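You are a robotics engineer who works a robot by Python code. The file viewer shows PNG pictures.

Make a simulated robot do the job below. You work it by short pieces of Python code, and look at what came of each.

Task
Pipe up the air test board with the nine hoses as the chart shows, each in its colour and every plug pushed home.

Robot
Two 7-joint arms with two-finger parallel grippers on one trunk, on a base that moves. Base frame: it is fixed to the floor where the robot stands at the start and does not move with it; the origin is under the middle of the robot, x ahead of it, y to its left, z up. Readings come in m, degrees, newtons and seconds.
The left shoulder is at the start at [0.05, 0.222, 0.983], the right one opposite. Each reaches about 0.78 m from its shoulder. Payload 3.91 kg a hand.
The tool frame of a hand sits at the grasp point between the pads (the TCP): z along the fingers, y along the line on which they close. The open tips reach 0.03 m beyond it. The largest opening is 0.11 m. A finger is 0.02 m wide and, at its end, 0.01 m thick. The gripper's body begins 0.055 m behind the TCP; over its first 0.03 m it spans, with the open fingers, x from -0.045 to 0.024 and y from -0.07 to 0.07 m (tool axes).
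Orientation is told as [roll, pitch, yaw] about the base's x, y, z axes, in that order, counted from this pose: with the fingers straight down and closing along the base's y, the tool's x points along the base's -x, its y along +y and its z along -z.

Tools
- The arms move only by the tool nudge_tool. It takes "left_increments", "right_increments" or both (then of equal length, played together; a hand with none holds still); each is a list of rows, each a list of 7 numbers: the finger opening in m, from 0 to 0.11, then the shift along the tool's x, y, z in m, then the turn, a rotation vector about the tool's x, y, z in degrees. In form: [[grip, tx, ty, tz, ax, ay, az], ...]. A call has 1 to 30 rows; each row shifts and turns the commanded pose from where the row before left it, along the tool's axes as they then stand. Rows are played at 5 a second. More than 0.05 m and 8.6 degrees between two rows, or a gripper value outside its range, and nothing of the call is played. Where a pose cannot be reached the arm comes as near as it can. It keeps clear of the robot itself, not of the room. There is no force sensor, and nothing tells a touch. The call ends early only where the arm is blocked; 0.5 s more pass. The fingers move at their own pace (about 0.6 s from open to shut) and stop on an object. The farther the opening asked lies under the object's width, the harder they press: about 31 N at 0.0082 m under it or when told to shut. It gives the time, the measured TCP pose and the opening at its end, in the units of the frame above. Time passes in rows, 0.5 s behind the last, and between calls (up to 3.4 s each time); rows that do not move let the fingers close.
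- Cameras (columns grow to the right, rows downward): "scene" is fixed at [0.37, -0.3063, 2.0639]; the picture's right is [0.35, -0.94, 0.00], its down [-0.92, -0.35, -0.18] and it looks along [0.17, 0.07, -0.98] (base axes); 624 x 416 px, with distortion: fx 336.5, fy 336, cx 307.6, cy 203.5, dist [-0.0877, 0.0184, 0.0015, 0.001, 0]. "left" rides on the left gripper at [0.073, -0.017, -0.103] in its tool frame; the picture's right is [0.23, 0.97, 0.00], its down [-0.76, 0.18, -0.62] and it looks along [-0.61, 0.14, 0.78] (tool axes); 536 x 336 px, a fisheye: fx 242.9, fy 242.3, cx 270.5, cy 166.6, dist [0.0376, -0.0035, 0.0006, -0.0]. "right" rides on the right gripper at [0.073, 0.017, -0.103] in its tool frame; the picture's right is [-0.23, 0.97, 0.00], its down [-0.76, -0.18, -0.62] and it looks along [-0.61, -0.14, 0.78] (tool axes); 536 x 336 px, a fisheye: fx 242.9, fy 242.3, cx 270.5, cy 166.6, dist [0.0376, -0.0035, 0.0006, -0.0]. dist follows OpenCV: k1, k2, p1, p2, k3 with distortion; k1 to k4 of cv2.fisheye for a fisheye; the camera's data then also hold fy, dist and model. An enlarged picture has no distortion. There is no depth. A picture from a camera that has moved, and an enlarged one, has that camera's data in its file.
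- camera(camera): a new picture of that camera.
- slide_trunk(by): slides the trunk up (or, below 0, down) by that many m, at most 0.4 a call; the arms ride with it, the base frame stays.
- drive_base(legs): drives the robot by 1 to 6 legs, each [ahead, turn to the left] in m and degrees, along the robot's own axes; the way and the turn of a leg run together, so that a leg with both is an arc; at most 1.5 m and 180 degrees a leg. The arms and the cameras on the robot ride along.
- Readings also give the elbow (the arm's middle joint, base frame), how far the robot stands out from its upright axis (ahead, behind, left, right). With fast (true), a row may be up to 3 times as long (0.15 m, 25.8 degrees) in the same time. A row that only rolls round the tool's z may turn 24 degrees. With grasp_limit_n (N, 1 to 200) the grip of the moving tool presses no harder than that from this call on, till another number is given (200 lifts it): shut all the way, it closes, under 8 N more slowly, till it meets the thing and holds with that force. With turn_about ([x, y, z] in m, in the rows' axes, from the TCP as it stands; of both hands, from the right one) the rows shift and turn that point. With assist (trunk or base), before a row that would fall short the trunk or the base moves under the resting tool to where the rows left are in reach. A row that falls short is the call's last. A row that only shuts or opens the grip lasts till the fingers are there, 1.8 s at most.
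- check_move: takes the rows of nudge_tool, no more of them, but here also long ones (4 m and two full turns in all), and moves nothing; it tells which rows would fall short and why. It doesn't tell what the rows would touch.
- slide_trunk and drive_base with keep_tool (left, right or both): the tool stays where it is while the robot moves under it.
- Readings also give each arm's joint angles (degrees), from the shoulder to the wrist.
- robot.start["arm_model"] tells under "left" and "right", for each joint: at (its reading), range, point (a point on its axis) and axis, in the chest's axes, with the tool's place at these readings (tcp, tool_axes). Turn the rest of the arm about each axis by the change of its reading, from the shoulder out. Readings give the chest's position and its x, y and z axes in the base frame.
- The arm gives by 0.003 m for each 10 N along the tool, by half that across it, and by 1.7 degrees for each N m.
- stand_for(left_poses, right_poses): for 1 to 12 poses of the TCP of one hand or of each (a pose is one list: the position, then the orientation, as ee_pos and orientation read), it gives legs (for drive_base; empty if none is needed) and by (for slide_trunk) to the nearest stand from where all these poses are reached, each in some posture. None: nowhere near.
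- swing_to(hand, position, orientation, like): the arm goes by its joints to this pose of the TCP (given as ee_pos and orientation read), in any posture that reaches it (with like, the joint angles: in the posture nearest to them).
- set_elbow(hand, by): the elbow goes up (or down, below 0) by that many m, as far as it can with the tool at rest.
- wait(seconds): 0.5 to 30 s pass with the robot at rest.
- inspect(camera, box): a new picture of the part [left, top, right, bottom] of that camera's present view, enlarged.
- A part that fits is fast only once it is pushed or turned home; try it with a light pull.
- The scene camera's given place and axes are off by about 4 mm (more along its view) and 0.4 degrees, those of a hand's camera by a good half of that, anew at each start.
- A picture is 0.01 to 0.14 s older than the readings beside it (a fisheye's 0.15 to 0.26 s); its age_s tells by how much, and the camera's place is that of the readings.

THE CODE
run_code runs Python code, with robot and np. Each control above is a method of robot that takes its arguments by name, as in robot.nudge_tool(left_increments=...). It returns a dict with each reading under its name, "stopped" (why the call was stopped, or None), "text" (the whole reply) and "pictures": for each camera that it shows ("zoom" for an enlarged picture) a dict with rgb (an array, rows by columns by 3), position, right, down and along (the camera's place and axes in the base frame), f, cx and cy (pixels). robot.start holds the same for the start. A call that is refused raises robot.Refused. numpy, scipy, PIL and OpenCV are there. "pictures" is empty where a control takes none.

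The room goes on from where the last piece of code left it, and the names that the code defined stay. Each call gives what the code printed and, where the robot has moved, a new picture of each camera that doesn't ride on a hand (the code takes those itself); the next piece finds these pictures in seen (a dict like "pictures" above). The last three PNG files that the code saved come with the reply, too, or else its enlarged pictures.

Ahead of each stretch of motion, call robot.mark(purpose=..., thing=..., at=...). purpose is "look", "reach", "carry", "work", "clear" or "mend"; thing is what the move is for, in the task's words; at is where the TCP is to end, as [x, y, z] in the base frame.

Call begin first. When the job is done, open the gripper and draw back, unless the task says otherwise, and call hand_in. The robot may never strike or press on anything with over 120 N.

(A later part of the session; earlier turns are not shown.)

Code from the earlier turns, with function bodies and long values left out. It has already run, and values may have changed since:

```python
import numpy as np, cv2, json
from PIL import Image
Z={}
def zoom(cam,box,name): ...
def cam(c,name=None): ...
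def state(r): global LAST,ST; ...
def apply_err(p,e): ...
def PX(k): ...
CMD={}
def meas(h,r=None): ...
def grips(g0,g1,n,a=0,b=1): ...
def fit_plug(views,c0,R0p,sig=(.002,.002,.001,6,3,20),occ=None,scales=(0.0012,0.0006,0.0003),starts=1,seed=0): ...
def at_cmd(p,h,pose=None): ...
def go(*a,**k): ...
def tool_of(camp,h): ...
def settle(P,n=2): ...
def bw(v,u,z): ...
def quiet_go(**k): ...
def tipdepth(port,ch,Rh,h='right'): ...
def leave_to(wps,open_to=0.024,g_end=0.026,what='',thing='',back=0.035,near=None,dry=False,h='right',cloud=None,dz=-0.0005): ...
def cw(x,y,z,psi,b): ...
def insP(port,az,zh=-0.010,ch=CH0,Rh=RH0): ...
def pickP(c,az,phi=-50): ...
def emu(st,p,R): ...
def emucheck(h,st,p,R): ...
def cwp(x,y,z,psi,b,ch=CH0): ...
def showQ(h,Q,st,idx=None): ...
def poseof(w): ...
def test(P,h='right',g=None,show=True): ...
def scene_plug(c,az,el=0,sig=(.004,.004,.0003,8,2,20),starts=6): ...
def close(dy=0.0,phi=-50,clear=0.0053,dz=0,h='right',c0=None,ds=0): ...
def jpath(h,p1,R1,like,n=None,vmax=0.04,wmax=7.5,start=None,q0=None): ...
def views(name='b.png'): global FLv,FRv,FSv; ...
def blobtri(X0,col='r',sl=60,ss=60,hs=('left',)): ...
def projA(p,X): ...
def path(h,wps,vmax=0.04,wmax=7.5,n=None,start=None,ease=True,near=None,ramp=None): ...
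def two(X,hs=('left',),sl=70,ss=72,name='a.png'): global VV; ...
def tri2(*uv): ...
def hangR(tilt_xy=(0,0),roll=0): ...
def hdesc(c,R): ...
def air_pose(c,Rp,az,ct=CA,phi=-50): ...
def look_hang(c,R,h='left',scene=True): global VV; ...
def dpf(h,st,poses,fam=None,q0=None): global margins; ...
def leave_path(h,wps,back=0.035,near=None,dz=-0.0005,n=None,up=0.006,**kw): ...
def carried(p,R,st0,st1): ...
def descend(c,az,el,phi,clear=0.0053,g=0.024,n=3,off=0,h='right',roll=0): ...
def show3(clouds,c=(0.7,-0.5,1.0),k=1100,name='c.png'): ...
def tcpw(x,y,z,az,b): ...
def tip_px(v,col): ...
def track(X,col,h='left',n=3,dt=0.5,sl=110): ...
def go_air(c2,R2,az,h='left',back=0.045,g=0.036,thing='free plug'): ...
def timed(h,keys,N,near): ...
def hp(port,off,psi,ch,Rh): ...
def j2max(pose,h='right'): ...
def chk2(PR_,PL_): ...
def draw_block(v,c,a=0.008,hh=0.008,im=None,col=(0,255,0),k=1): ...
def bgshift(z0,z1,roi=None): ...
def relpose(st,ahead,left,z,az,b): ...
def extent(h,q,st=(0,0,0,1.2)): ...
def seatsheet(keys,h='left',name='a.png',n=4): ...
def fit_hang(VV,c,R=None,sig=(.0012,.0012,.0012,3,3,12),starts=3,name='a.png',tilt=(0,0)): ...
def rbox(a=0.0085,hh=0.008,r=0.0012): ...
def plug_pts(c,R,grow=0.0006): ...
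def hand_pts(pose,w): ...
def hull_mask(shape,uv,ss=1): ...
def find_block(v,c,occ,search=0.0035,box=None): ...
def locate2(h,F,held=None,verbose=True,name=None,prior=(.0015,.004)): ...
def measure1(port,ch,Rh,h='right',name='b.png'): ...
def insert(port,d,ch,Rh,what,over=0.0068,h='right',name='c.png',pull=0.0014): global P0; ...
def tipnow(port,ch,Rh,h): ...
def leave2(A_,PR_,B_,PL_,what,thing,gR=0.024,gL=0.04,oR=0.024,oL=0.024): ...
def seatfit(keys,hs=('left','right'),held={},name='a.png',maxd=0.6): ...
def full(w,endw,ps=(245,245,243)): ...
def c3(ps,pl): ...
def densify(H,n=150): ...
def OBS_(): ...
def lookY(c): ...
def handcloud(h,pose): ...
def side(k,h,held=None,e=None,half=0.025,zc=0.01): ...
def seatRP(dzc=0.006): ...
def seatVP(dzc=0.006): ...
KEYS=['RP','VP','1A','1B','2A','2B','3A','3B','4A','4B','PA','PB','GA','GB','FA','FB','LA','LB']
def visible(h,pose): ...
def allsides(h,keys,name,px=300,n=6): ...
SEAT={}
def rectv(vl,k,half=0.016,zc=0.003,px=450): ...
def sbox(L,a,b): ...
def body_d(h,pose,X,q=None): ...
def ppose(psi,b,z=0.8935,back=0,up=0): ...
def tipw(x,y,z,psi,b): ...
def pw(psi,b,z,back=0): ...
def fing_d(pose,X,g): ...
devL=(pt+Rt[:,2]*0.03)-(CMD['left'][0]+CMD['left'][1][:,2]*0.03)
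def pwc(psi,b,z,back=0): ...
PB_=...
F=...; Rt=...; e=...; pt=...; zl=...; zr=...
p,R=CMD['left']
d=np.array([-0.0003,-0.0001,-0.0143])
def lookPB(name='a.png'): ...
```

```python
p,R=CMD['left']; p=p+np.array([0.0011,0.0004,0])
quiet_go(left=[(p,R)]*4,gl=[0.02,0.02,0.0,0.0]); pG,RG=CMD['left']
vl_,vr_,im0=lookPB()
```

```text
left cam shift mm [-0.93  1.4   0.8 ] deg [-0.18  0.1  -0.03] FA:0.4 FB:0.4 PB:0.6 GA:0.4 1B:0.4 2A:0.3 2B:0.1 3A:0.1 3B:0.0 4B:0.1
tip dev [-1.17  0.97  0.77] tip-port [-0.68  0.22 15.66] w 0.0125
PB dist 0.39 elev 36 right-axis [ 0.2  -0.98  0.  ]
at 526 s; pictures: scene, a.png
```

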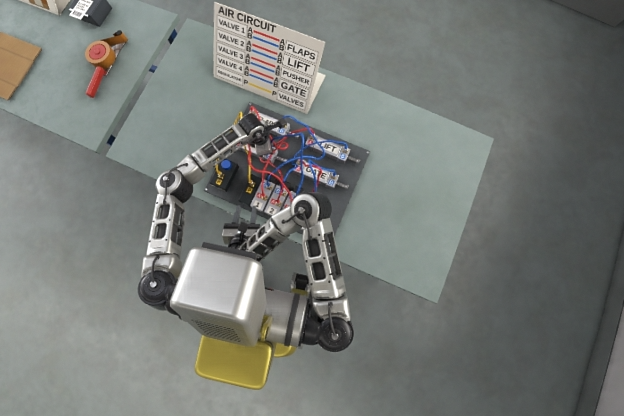

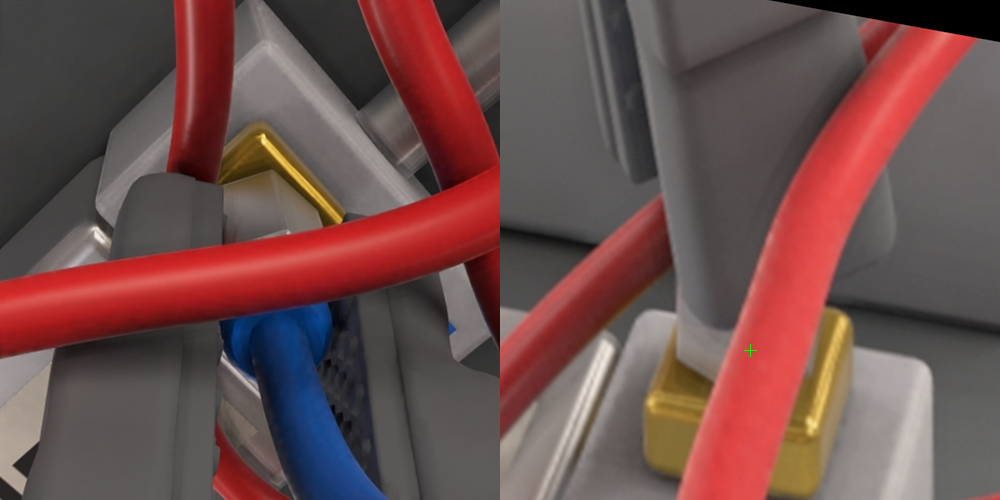

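```python
robot.mark(purpose='mend',thing='press the blue plug home in PUSHER B',at=(pG+[0,0,-0.0013]).tolist())
quiet_go(left=[(pG+[0,0,z],RG) for z in (-0.004,-0.008,-0.0105,-0.0105)],gl=0.0)
vl1,vr1,im1=lookPB(); Image.fromarray(np.hstack([im0,im1])).save('b.png'); print((meas('left')[0]-CMD['left'][0])*1e3)
```

```text
left cam shift mm [-1.49  1.95 10.2 ] deg [-0.35 -0.2  -0.03] FA:0.1 PB:0.6 GA:0.3 1B:0.4 2A:0.3 2B:0.2 3A:0.1 3B:0.2 4B:0.2
tip dev [-0.98  1.11  9.87] tip-port [-0.49  0.36 14.26] w 0.0125
PB dist 0.39 elev 36 right-axis [ 0.2  -0.98  0.  ]
[-0.3202  0.784   8.8949]
at 527 s; pictures: scene, a.png, b.png
```

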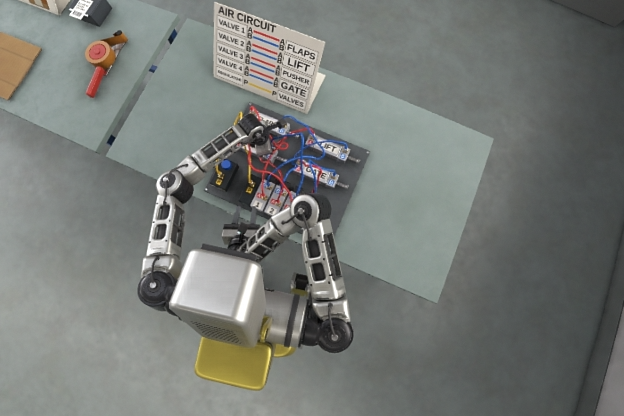

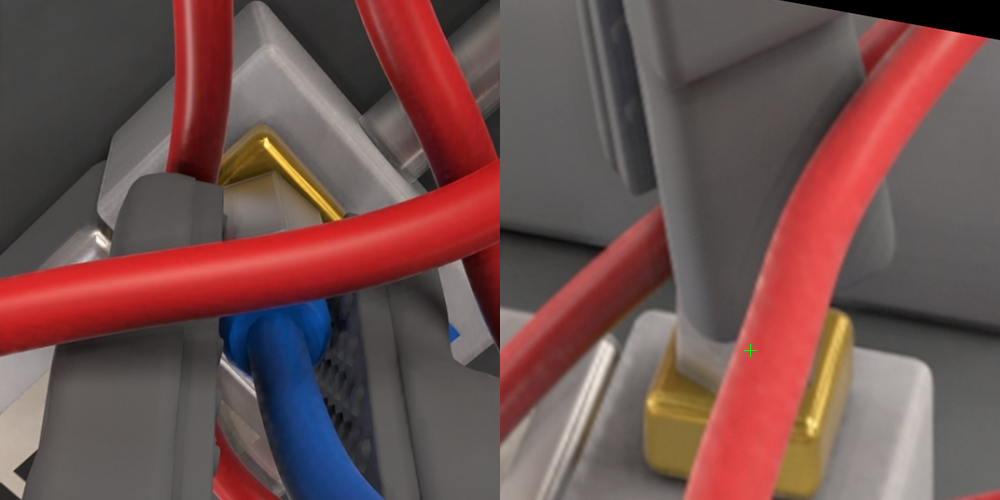

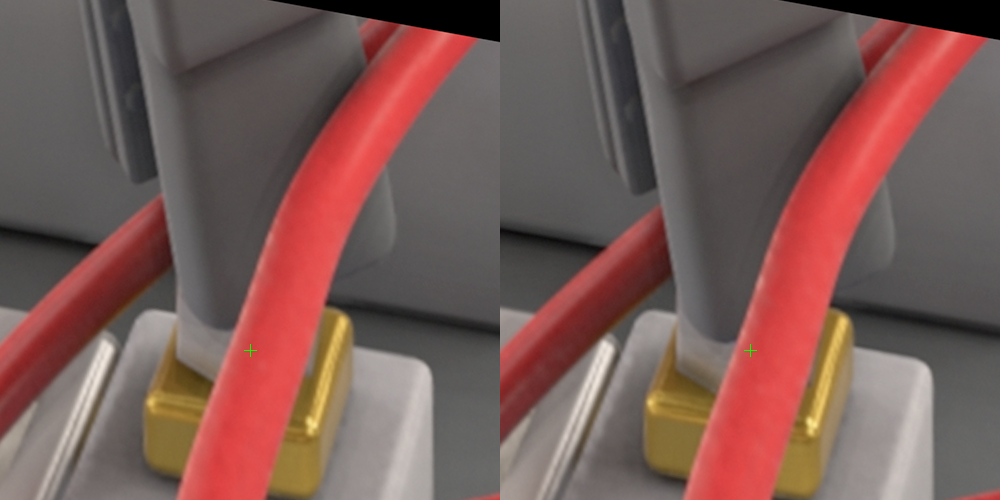

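```python
quiet_go(left=[(pG+[0,0,-0.012],RG)]*2,gl=0.0)
vl2,vr2,im2=lookPB()
quiet_go(left=[(pG+[0,0,z],RG) for z in (-0.006,-0.0015,0.0003,0.0003)],gl=0.0)
vl3,vr3,im3=lookPB(); Image.fromarray(np.hstack([im0,im2,im3])).save('b.png')
```

```text
left cam shift mm [-1.53  1.99 11.8 ] deg [-0.39 -0.26 -0.08] FA:0.4 FB:0.3 PB:0.6 GA:0.2 1B:0.4 2A:0.3 2B:0.2 3A:0.1 3B:0.0 4B:0.2
tip dev [-0.83  1.08 11.41] tip-port [-0.34  0.33 14.3 ] w 0.0125
PB dist 0.39 elev 36 right-axis [ 0.2  -0.98  0.  ]
left cam shift mm [-0.25  1.95 -0.81] deg [-0.36  0.15 -0.07] FA:0.3 FB:0.3 PB:0.6 GA:0.4 1B:0.2 2A:0.3 2B:0.2 3A:0.0 3B:0.1 4B:0.3
tip dev [-0.59  1.11 -0.89] tip-port [-0.1   0.36 14.3 ] w 0.0125
PB dist 0.39 elev 36 right-axis [ 0.2  -0.98  0.  ]
at 529 s; pictures: scene, a.png, b.png
```

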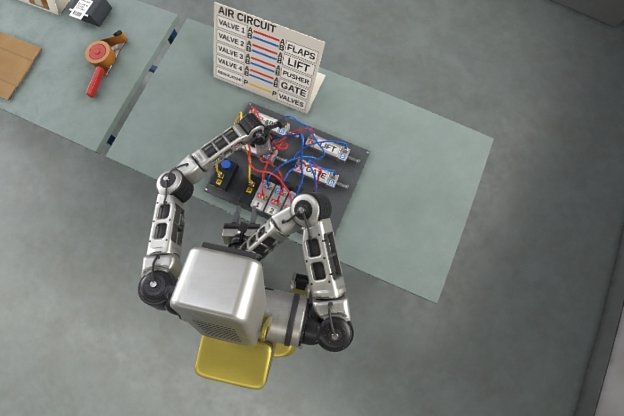

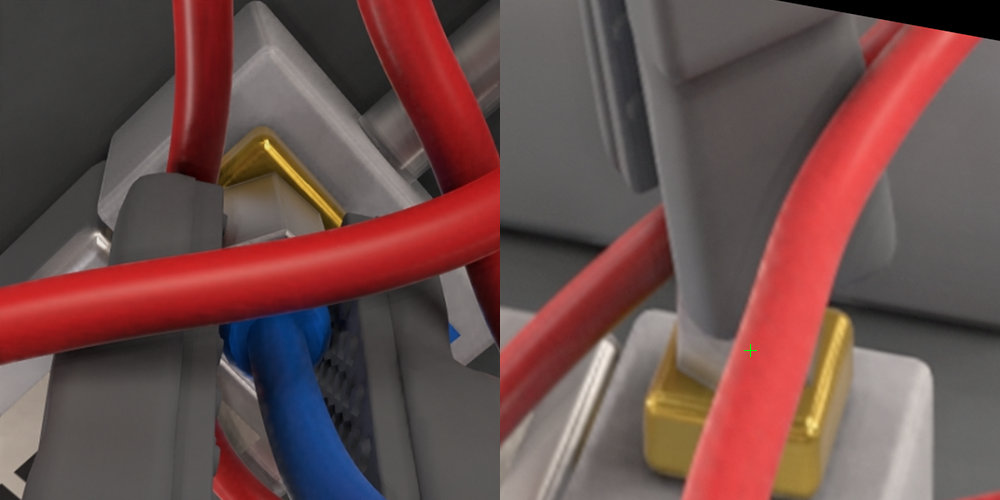

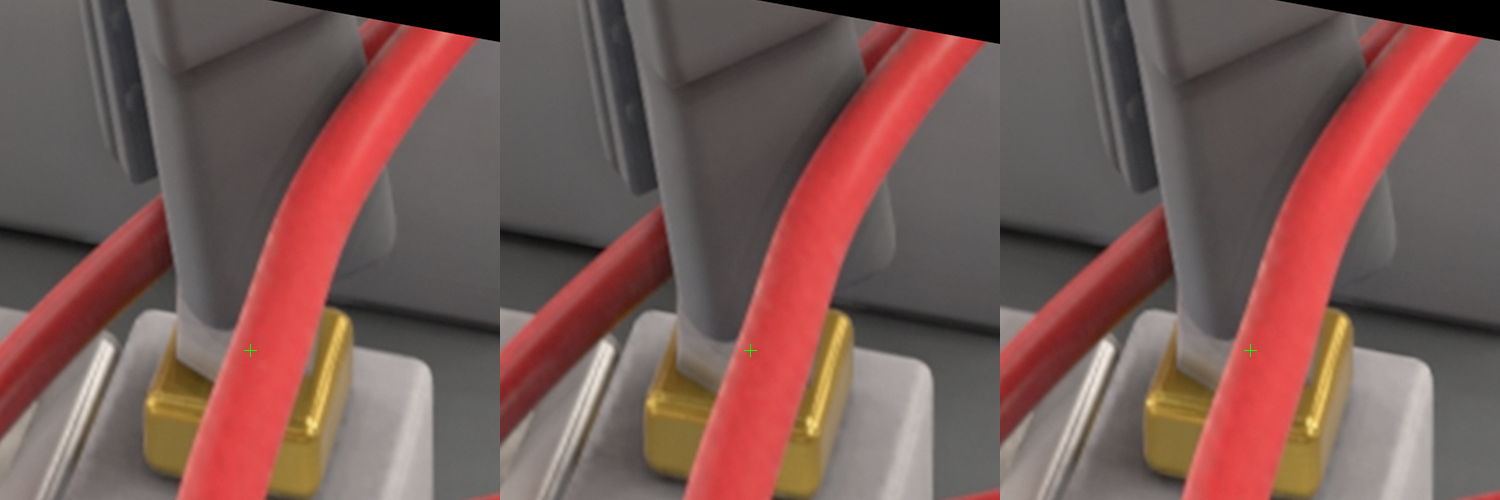

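```python
pN=pG+[0,0,-0.0014]
A_=[(pN,RG)]*3
Wout=[(pN+[0,0,0.024],122,-10),pwc(122,-2,0.937,0.010),pwc(122,5,0.955,0.021),pwc(122,5,1.0,0.023),pw(122,0,1.08,0.028),tipw(0.645,0.085,1.115,126,-28),tipw(0.55,0.168,1.07,134,-62),tipw(0.485,0.205,1.0,140,-82)]
P1=path('left',Wout[:3],start=(pN,RG),near=122,vmax=0.012,wmax=5,ramp=(2,1))
P2=path('left',Wout[3:],start=P1[-1],near=122,ramp=(2,3))
print(len(P1),len(P2))
if test(A_+P1+P2,'left'):
    robot.mark(purpose='clear',thing='blue plug at PUSHER B',at=P2[-1][0].tolist())
    quiet_go(left=A_,gl=[0,0.02,0.02])
    go(left=settle(P1+P2,1),gl=[0.02]*(len(P1)+5)+grips(0.02,0.04,len(P2)-4))
    views('b.png'); _=zoom('scene',[200,95,365,240],'a')
```

```text
6 17
left 26 467 11 [-26.  41.  37. 103. -54.  68. -77.] every row is in reach
left t=534.9 cmd [0.4622 0.2241 1.0042] err mm [-0.   1.9 -0.1] deg [-0.04  0.04 -0.1 ] w 0.0398 q [  56  102  -97  104   22   52 -136] elb [0.1  0.3  1.22] chest 1.197
a 942.4 384.5 310.6 (414, 624, 3)
at 535 s; pictures: scene, b.png, a.png
```

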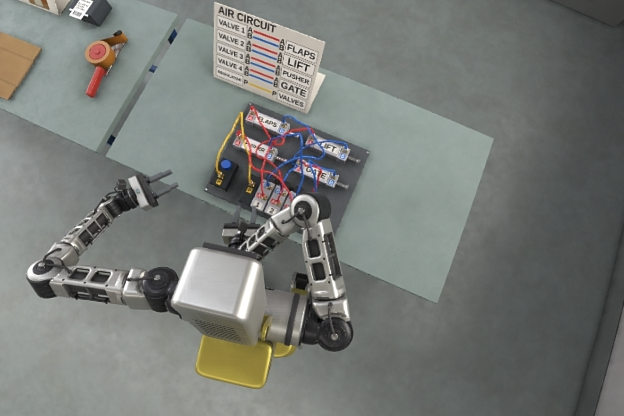

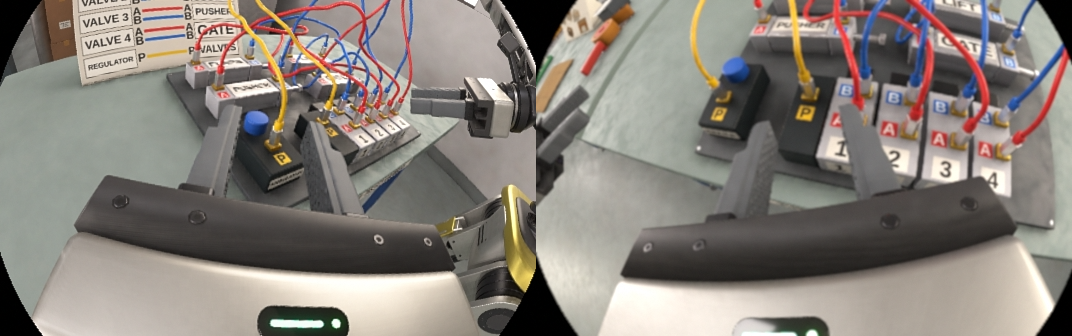

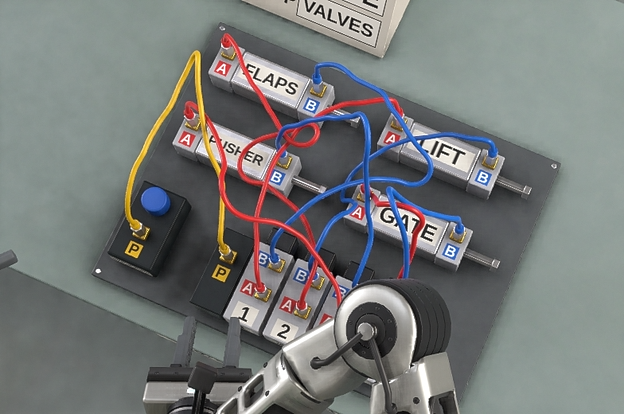

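```python
VL=allsides('left',KEYS,'a.png'); VR=allsides('right',KEYS,'b.png')
for k in KEYS:
    c=PX(k)+[0,0,0.012]; vs=[V[k] for V in (VL,VR) if k in V and not (V is VR and k in ('1A','GA'))]
    out=[fit_plug(vs,c+[0,0,dz],hangR(roll=r_),sig=(.0005,.0005,.0015,2.5,2.5,15),starts=1,scales=(0.001,0.0005,0.0003)) for r_ in (0,20,40) for dz in (0,0.0015)]
    c1,R1,sc,vis=max(out,key=lambda o:o[2]); SEAT[k]=(c1,R1,vis); print(k,len(vs),((c1-c)*1e3).round(1),'lean %.1f'%np.degrees(np.arccos(-R1[2,0])),'sc %.2f'%sc)
z=robot.inspect(camera='scene',box=[205,0,335,100])['pictures']['zoom']; Image.fromarray(z['rgb']).save('c.png')
```

```text
left cam shift mm [-0.12  0.63  0.59] deg [-0.1  -0.04 -0.03] FA:0.1 PA:0.0 RP:0.1 VP:0.3 1A:0.1 1B:0.3 2A:0.2 2B:0.1 3A:0.2
right cam shift mm [ 1.61  0.73 -0.25] deg [ 0.04  0.07 -0.1 ] LB:0.2 PA:0.1 PB:0.2 GB:0.3 RP:0.4 VP:0.5 1B:0.4 2A:0.3 2B:0.1 3A:0.2 3B:0.1 4A:0.2 4B:0.3
RP 2 [ 0.1 -0.3 -0.2] lean 1.4 sc 0.37
VP 2 [0.1 0.1 0.3] lean 1.0 sc 0.38
1A 1 [ 0.8 -0.3 -0. ] lean 2.7 sc 0.39
1B 2 [ 0.3 -0.2  0.1] lean 0.8 sc 0.35
2A 2 [ 1.1 -0.3  0.1] lean 3.4 sc 0.35
2B 2 [0.3 1.1 0.2] lean 3.4 sc 0.35
3A 2 [0.6 0.1 0. ] lean 2.1 sc 0.35
3B 2 [ 0.5 -0.   0.1] lean 1.4 sc 0.39
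4A 2 [ 0.8 -0.1 -0.2] lean 2.4 sc 0.42
4B 2 [ 0.   0.3 -0.1] lean 1.0 sc 0.35
PA 2 [-0.4 -0.3 -0. ] lean 2.0 sc 0.37
PB 2 [ 0.3 -0.4 -0.2] lean 0.4 sc 0.26
GA 1 [ 0.5 -1.   2.1] lean 3.7 sc 0.17
GB 2 [-0.5  0.2 -0.1] lean 3.0 sc 0.33
FA 1 [-1.1 -0.6  0.3] lean 3.9 sc 0.36
FB 1 [ 0.2  0.2 -0.2] lean 1.9 sc 0.34
LA 1 [ 0.6 -0.  -0. ] lean 2.2 sc 0.27
LB 1 [ 0.5 -0.  -0.2] lean 0.6 sc 0.35
at 535 s; pictures: a.png, b.png, c.png
```

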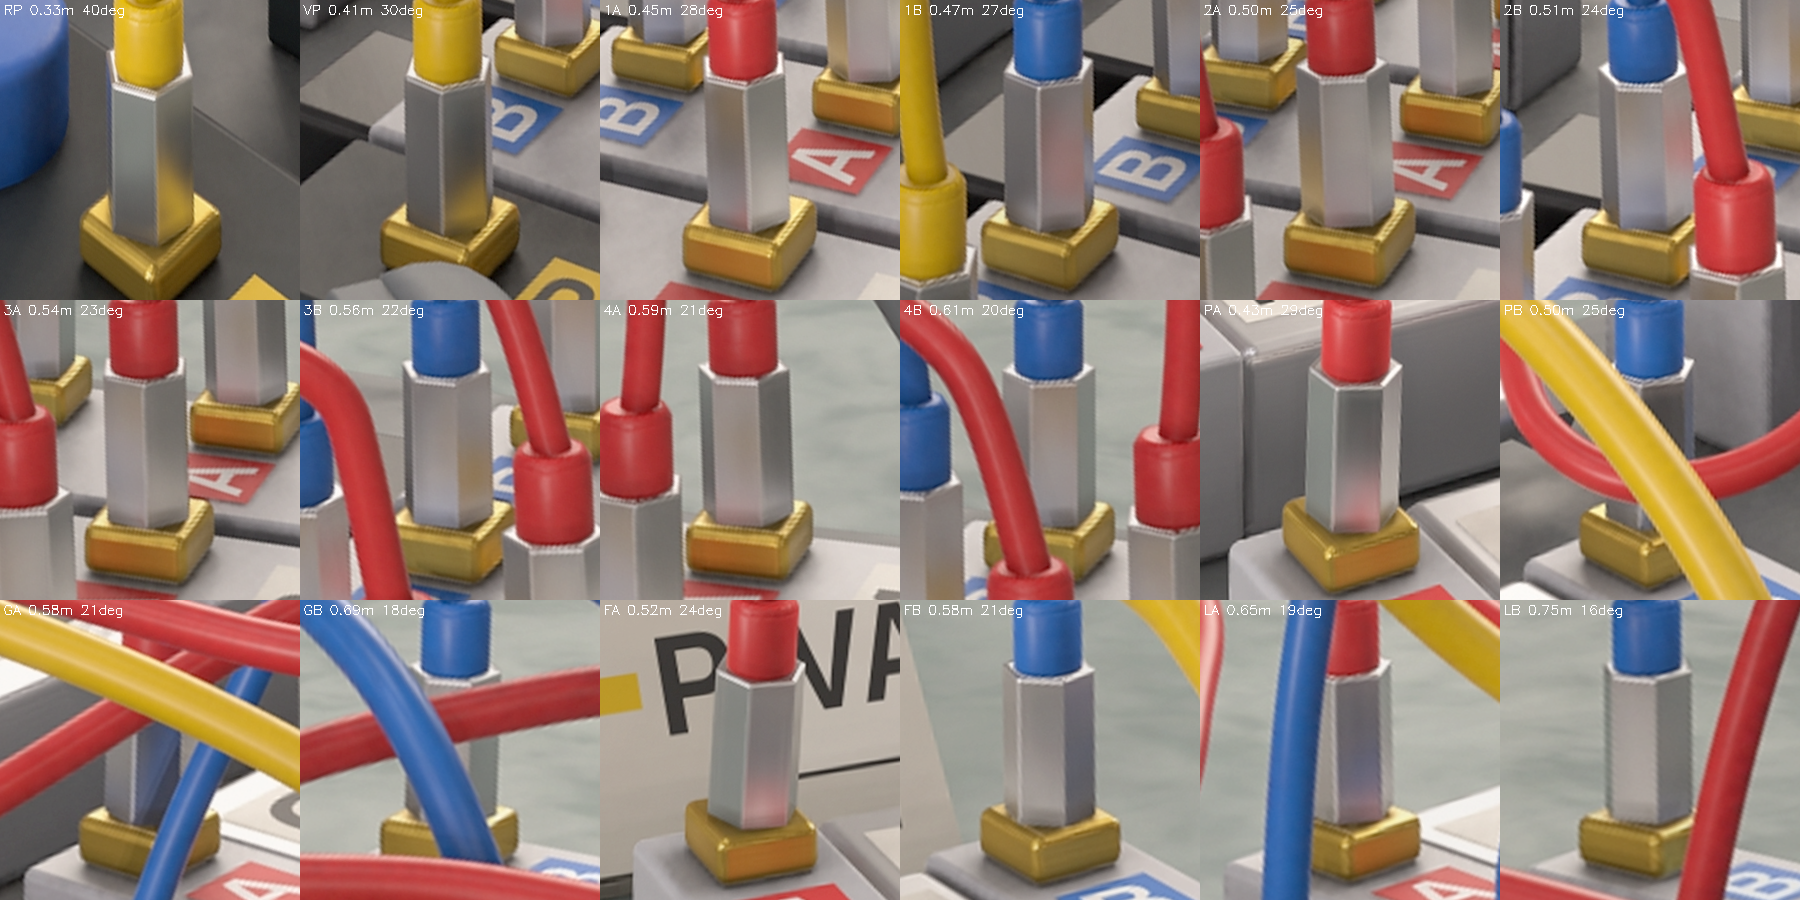

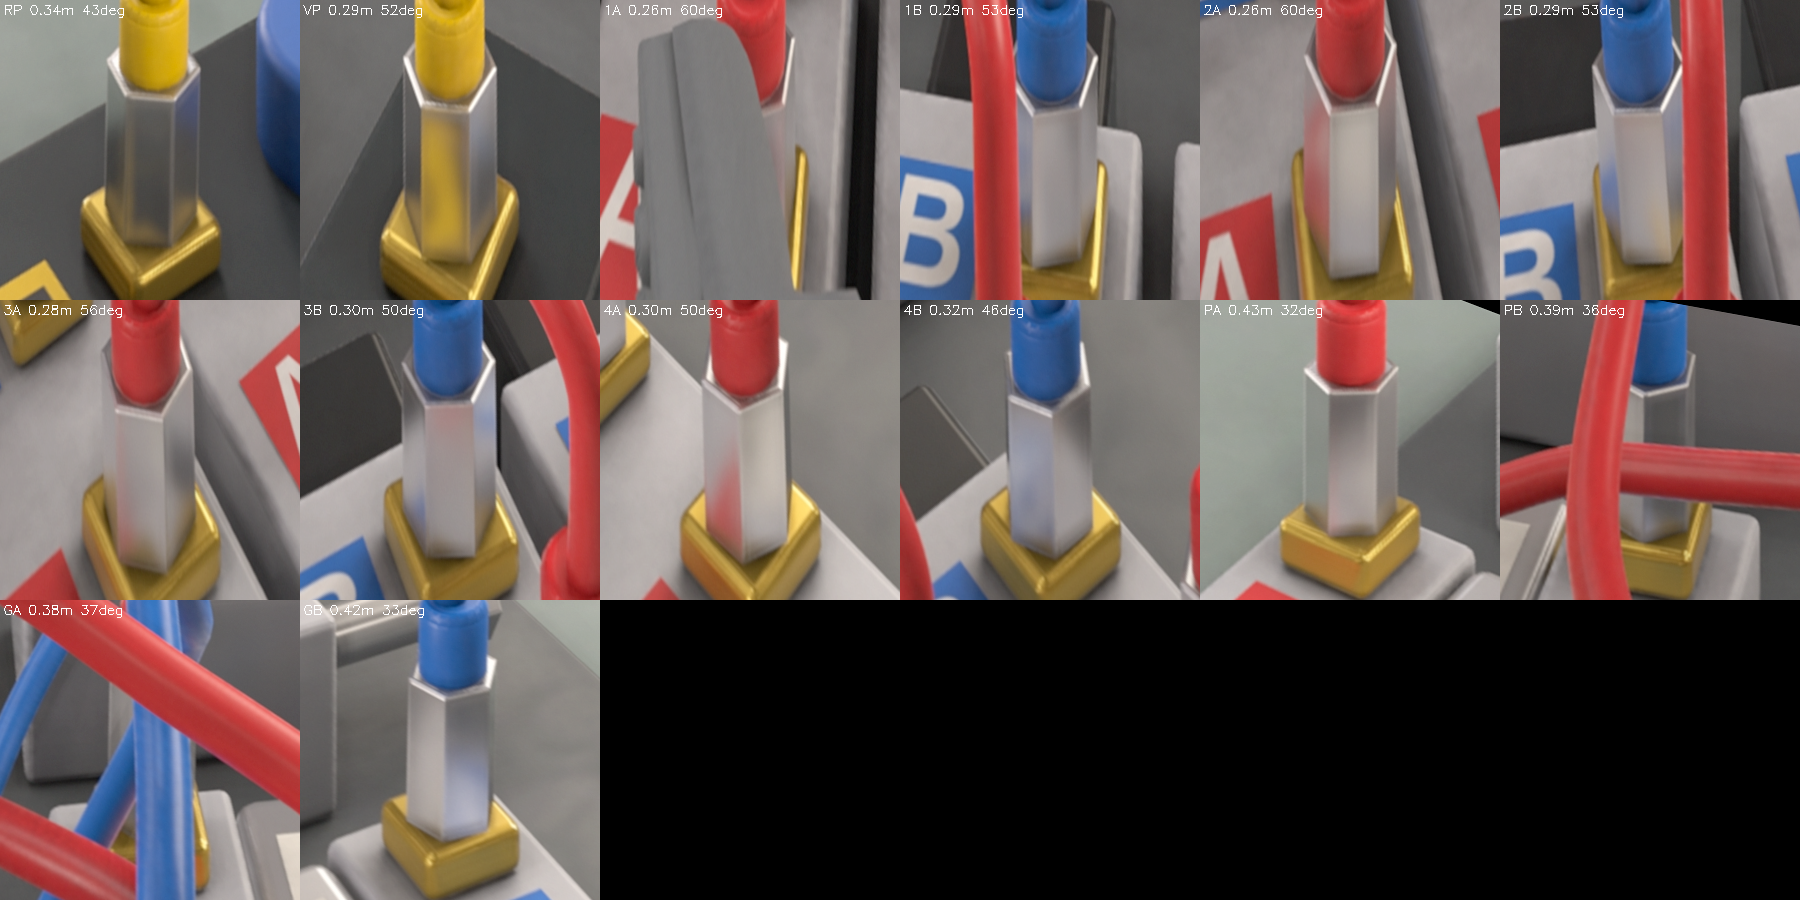

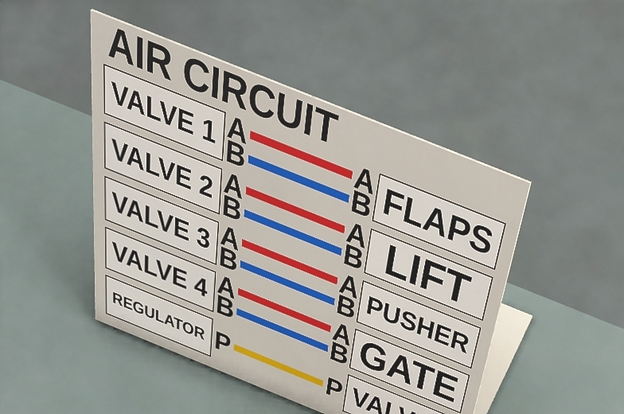

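```python
ims=[]
for k in ('GA','FB','4A'):
    vl=VL[k]; T=PX(k); half=0.013; px=520; zc=0.001
    im=rectv(vl,k,half=half,zc=zc,px=px).copy(); x=np.cross(T-vl['position'],[0,0,1.]);x/=np.linalg.norm(x); nrm=np.cross(x,[0,0,1.])
    R1=SEAT[k][1]; raw=im.copy()
    for dz,col in ((0,(0,255,0)),(0.002,(255,0,255))):
        for t in np.linspace(0,2*np.pi,90):
            X=T+[0.0071*np.cos(t),0.0071*np.sin(t),dz]; d=X-vl['position']
            if (X-T)[:2]@d[:2]>0: continue
            s=((T-vl['position'])@nrm)/(d@nrm); Y=vl['position']+s*d-T; cv2.circle(im,(int(px/2+Y@x/half*px/2),int(px/2-(Y[2]-zc)/half*px/2)),1,col,-1)
    ims.append(im)
Image.fromarray(np.hstack(ims)).save('a.png')
```

```text
at 535 s; pictures: a.png
```

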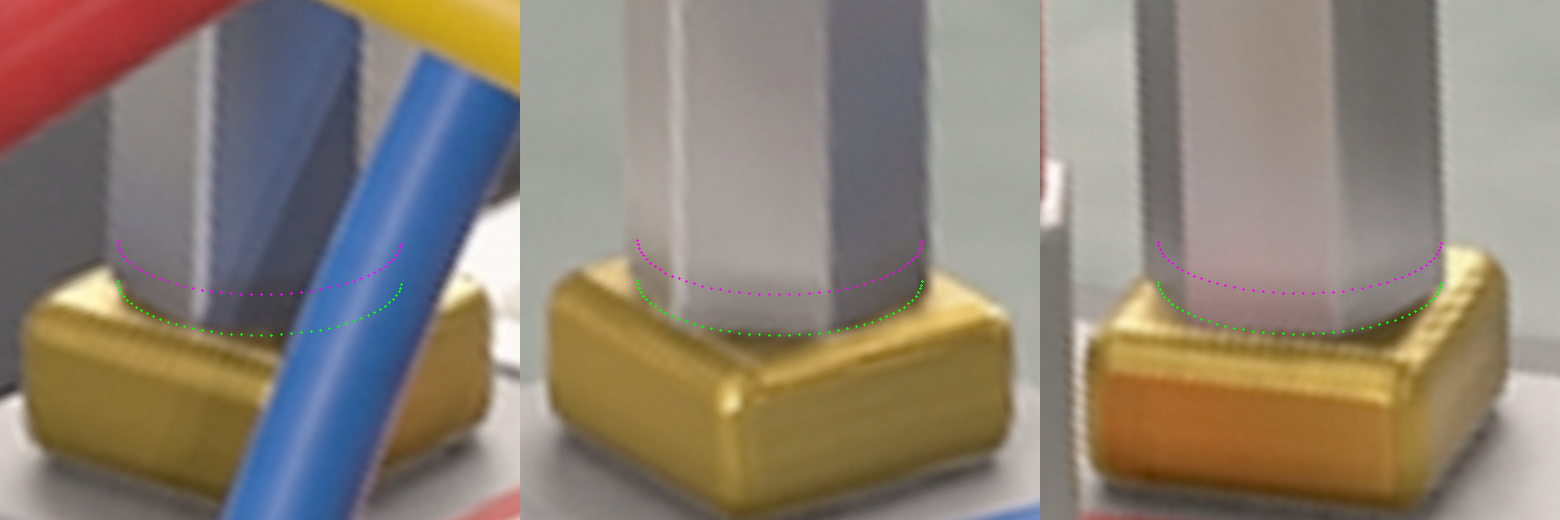

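```python
p=CMD['right'][0]-0.15*np.array([np.cos(np.radians(9.2)),np.sin(np.radians(9.2)),0])
robot.mark(purpose='clear',thing='air test board',at=p.tolist())
r=robot.drive_base(legs=[[-0.15,0]]); print(r['stopped']); print(r['text'][:500])
```

```text
None
time: 536.6
left_ee_pos: [0.315, 0.1998, 1.0045]
left_orientation: [0.3, 82.0, 139.9]
left_gripper_width: 0.0398
left_joint angles: [56.0, 101.5, -96.6, 104.0, 22.1, 51.9, -136.0]
left_elbow: [-0.043, 0.2827, 1.2182]
right_ee_pos: [0.3073, -0.0875, 0.9983]
right_orientation: [0.2, 59.1, -160.2]
right_gripper_width: 0.0404
right_joint angles: [100.4, -19.0, -115.2, 121.1, -139.6, 102.4, 135.9]
right_elbow: [0.3552, -0.2875, 1.2383]
trunk travel left (down, up): [-0.44, 0.043]
robot x, y, heading:
at 537 s; pictures: scene
```

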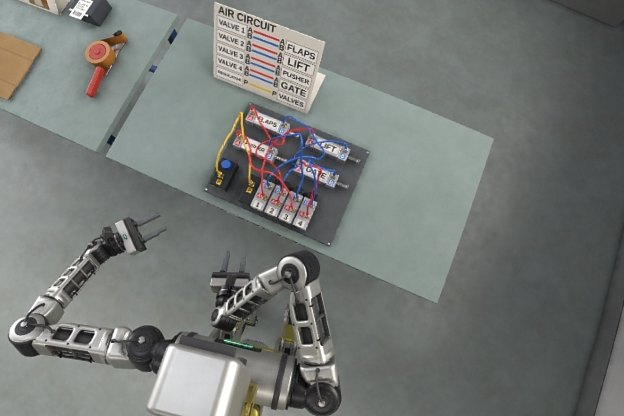

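```python
_=zoom('scene',[190,92,380,250],'a'); Image.fromarray(cv2.resize(Z['a']['rgb'],None,fx=1.8,fy=1.8,interpolation=cv2.INTER_CUBIC)).save('a.png')
```

```text
a 863.3 372.1 293.0 (414, 624, 3)
at 537 s; pictures: a.png
```

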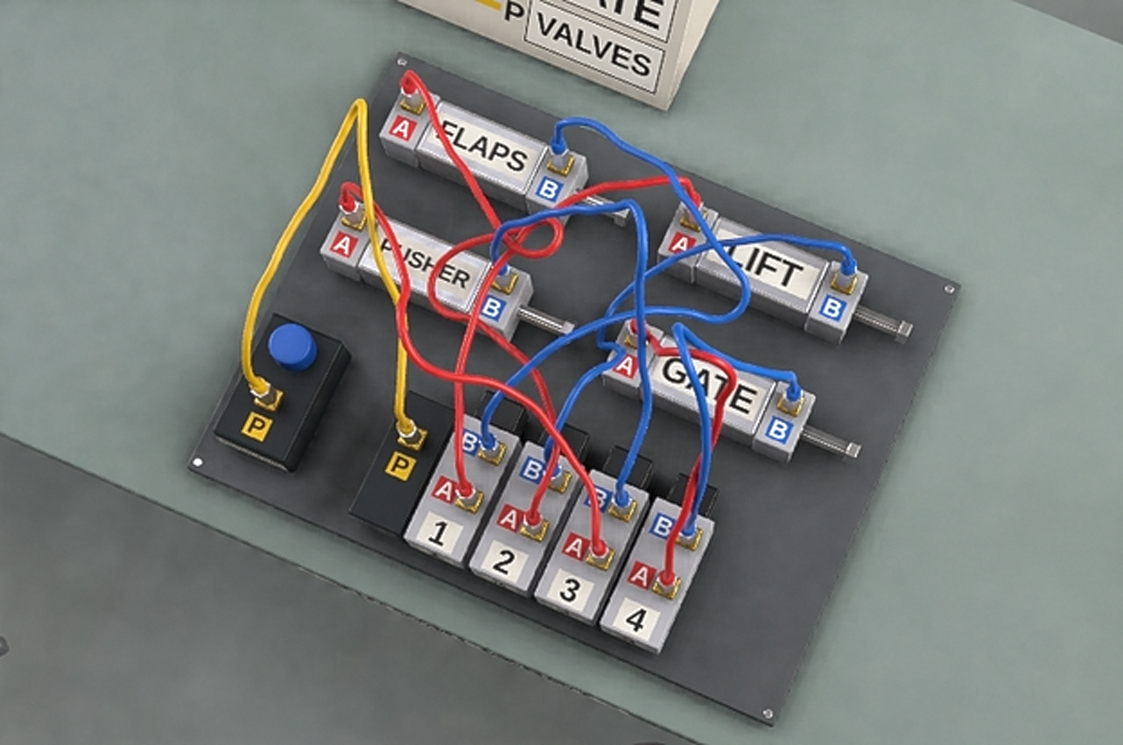

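Request:
hand_in()

```text
Handed in.
```

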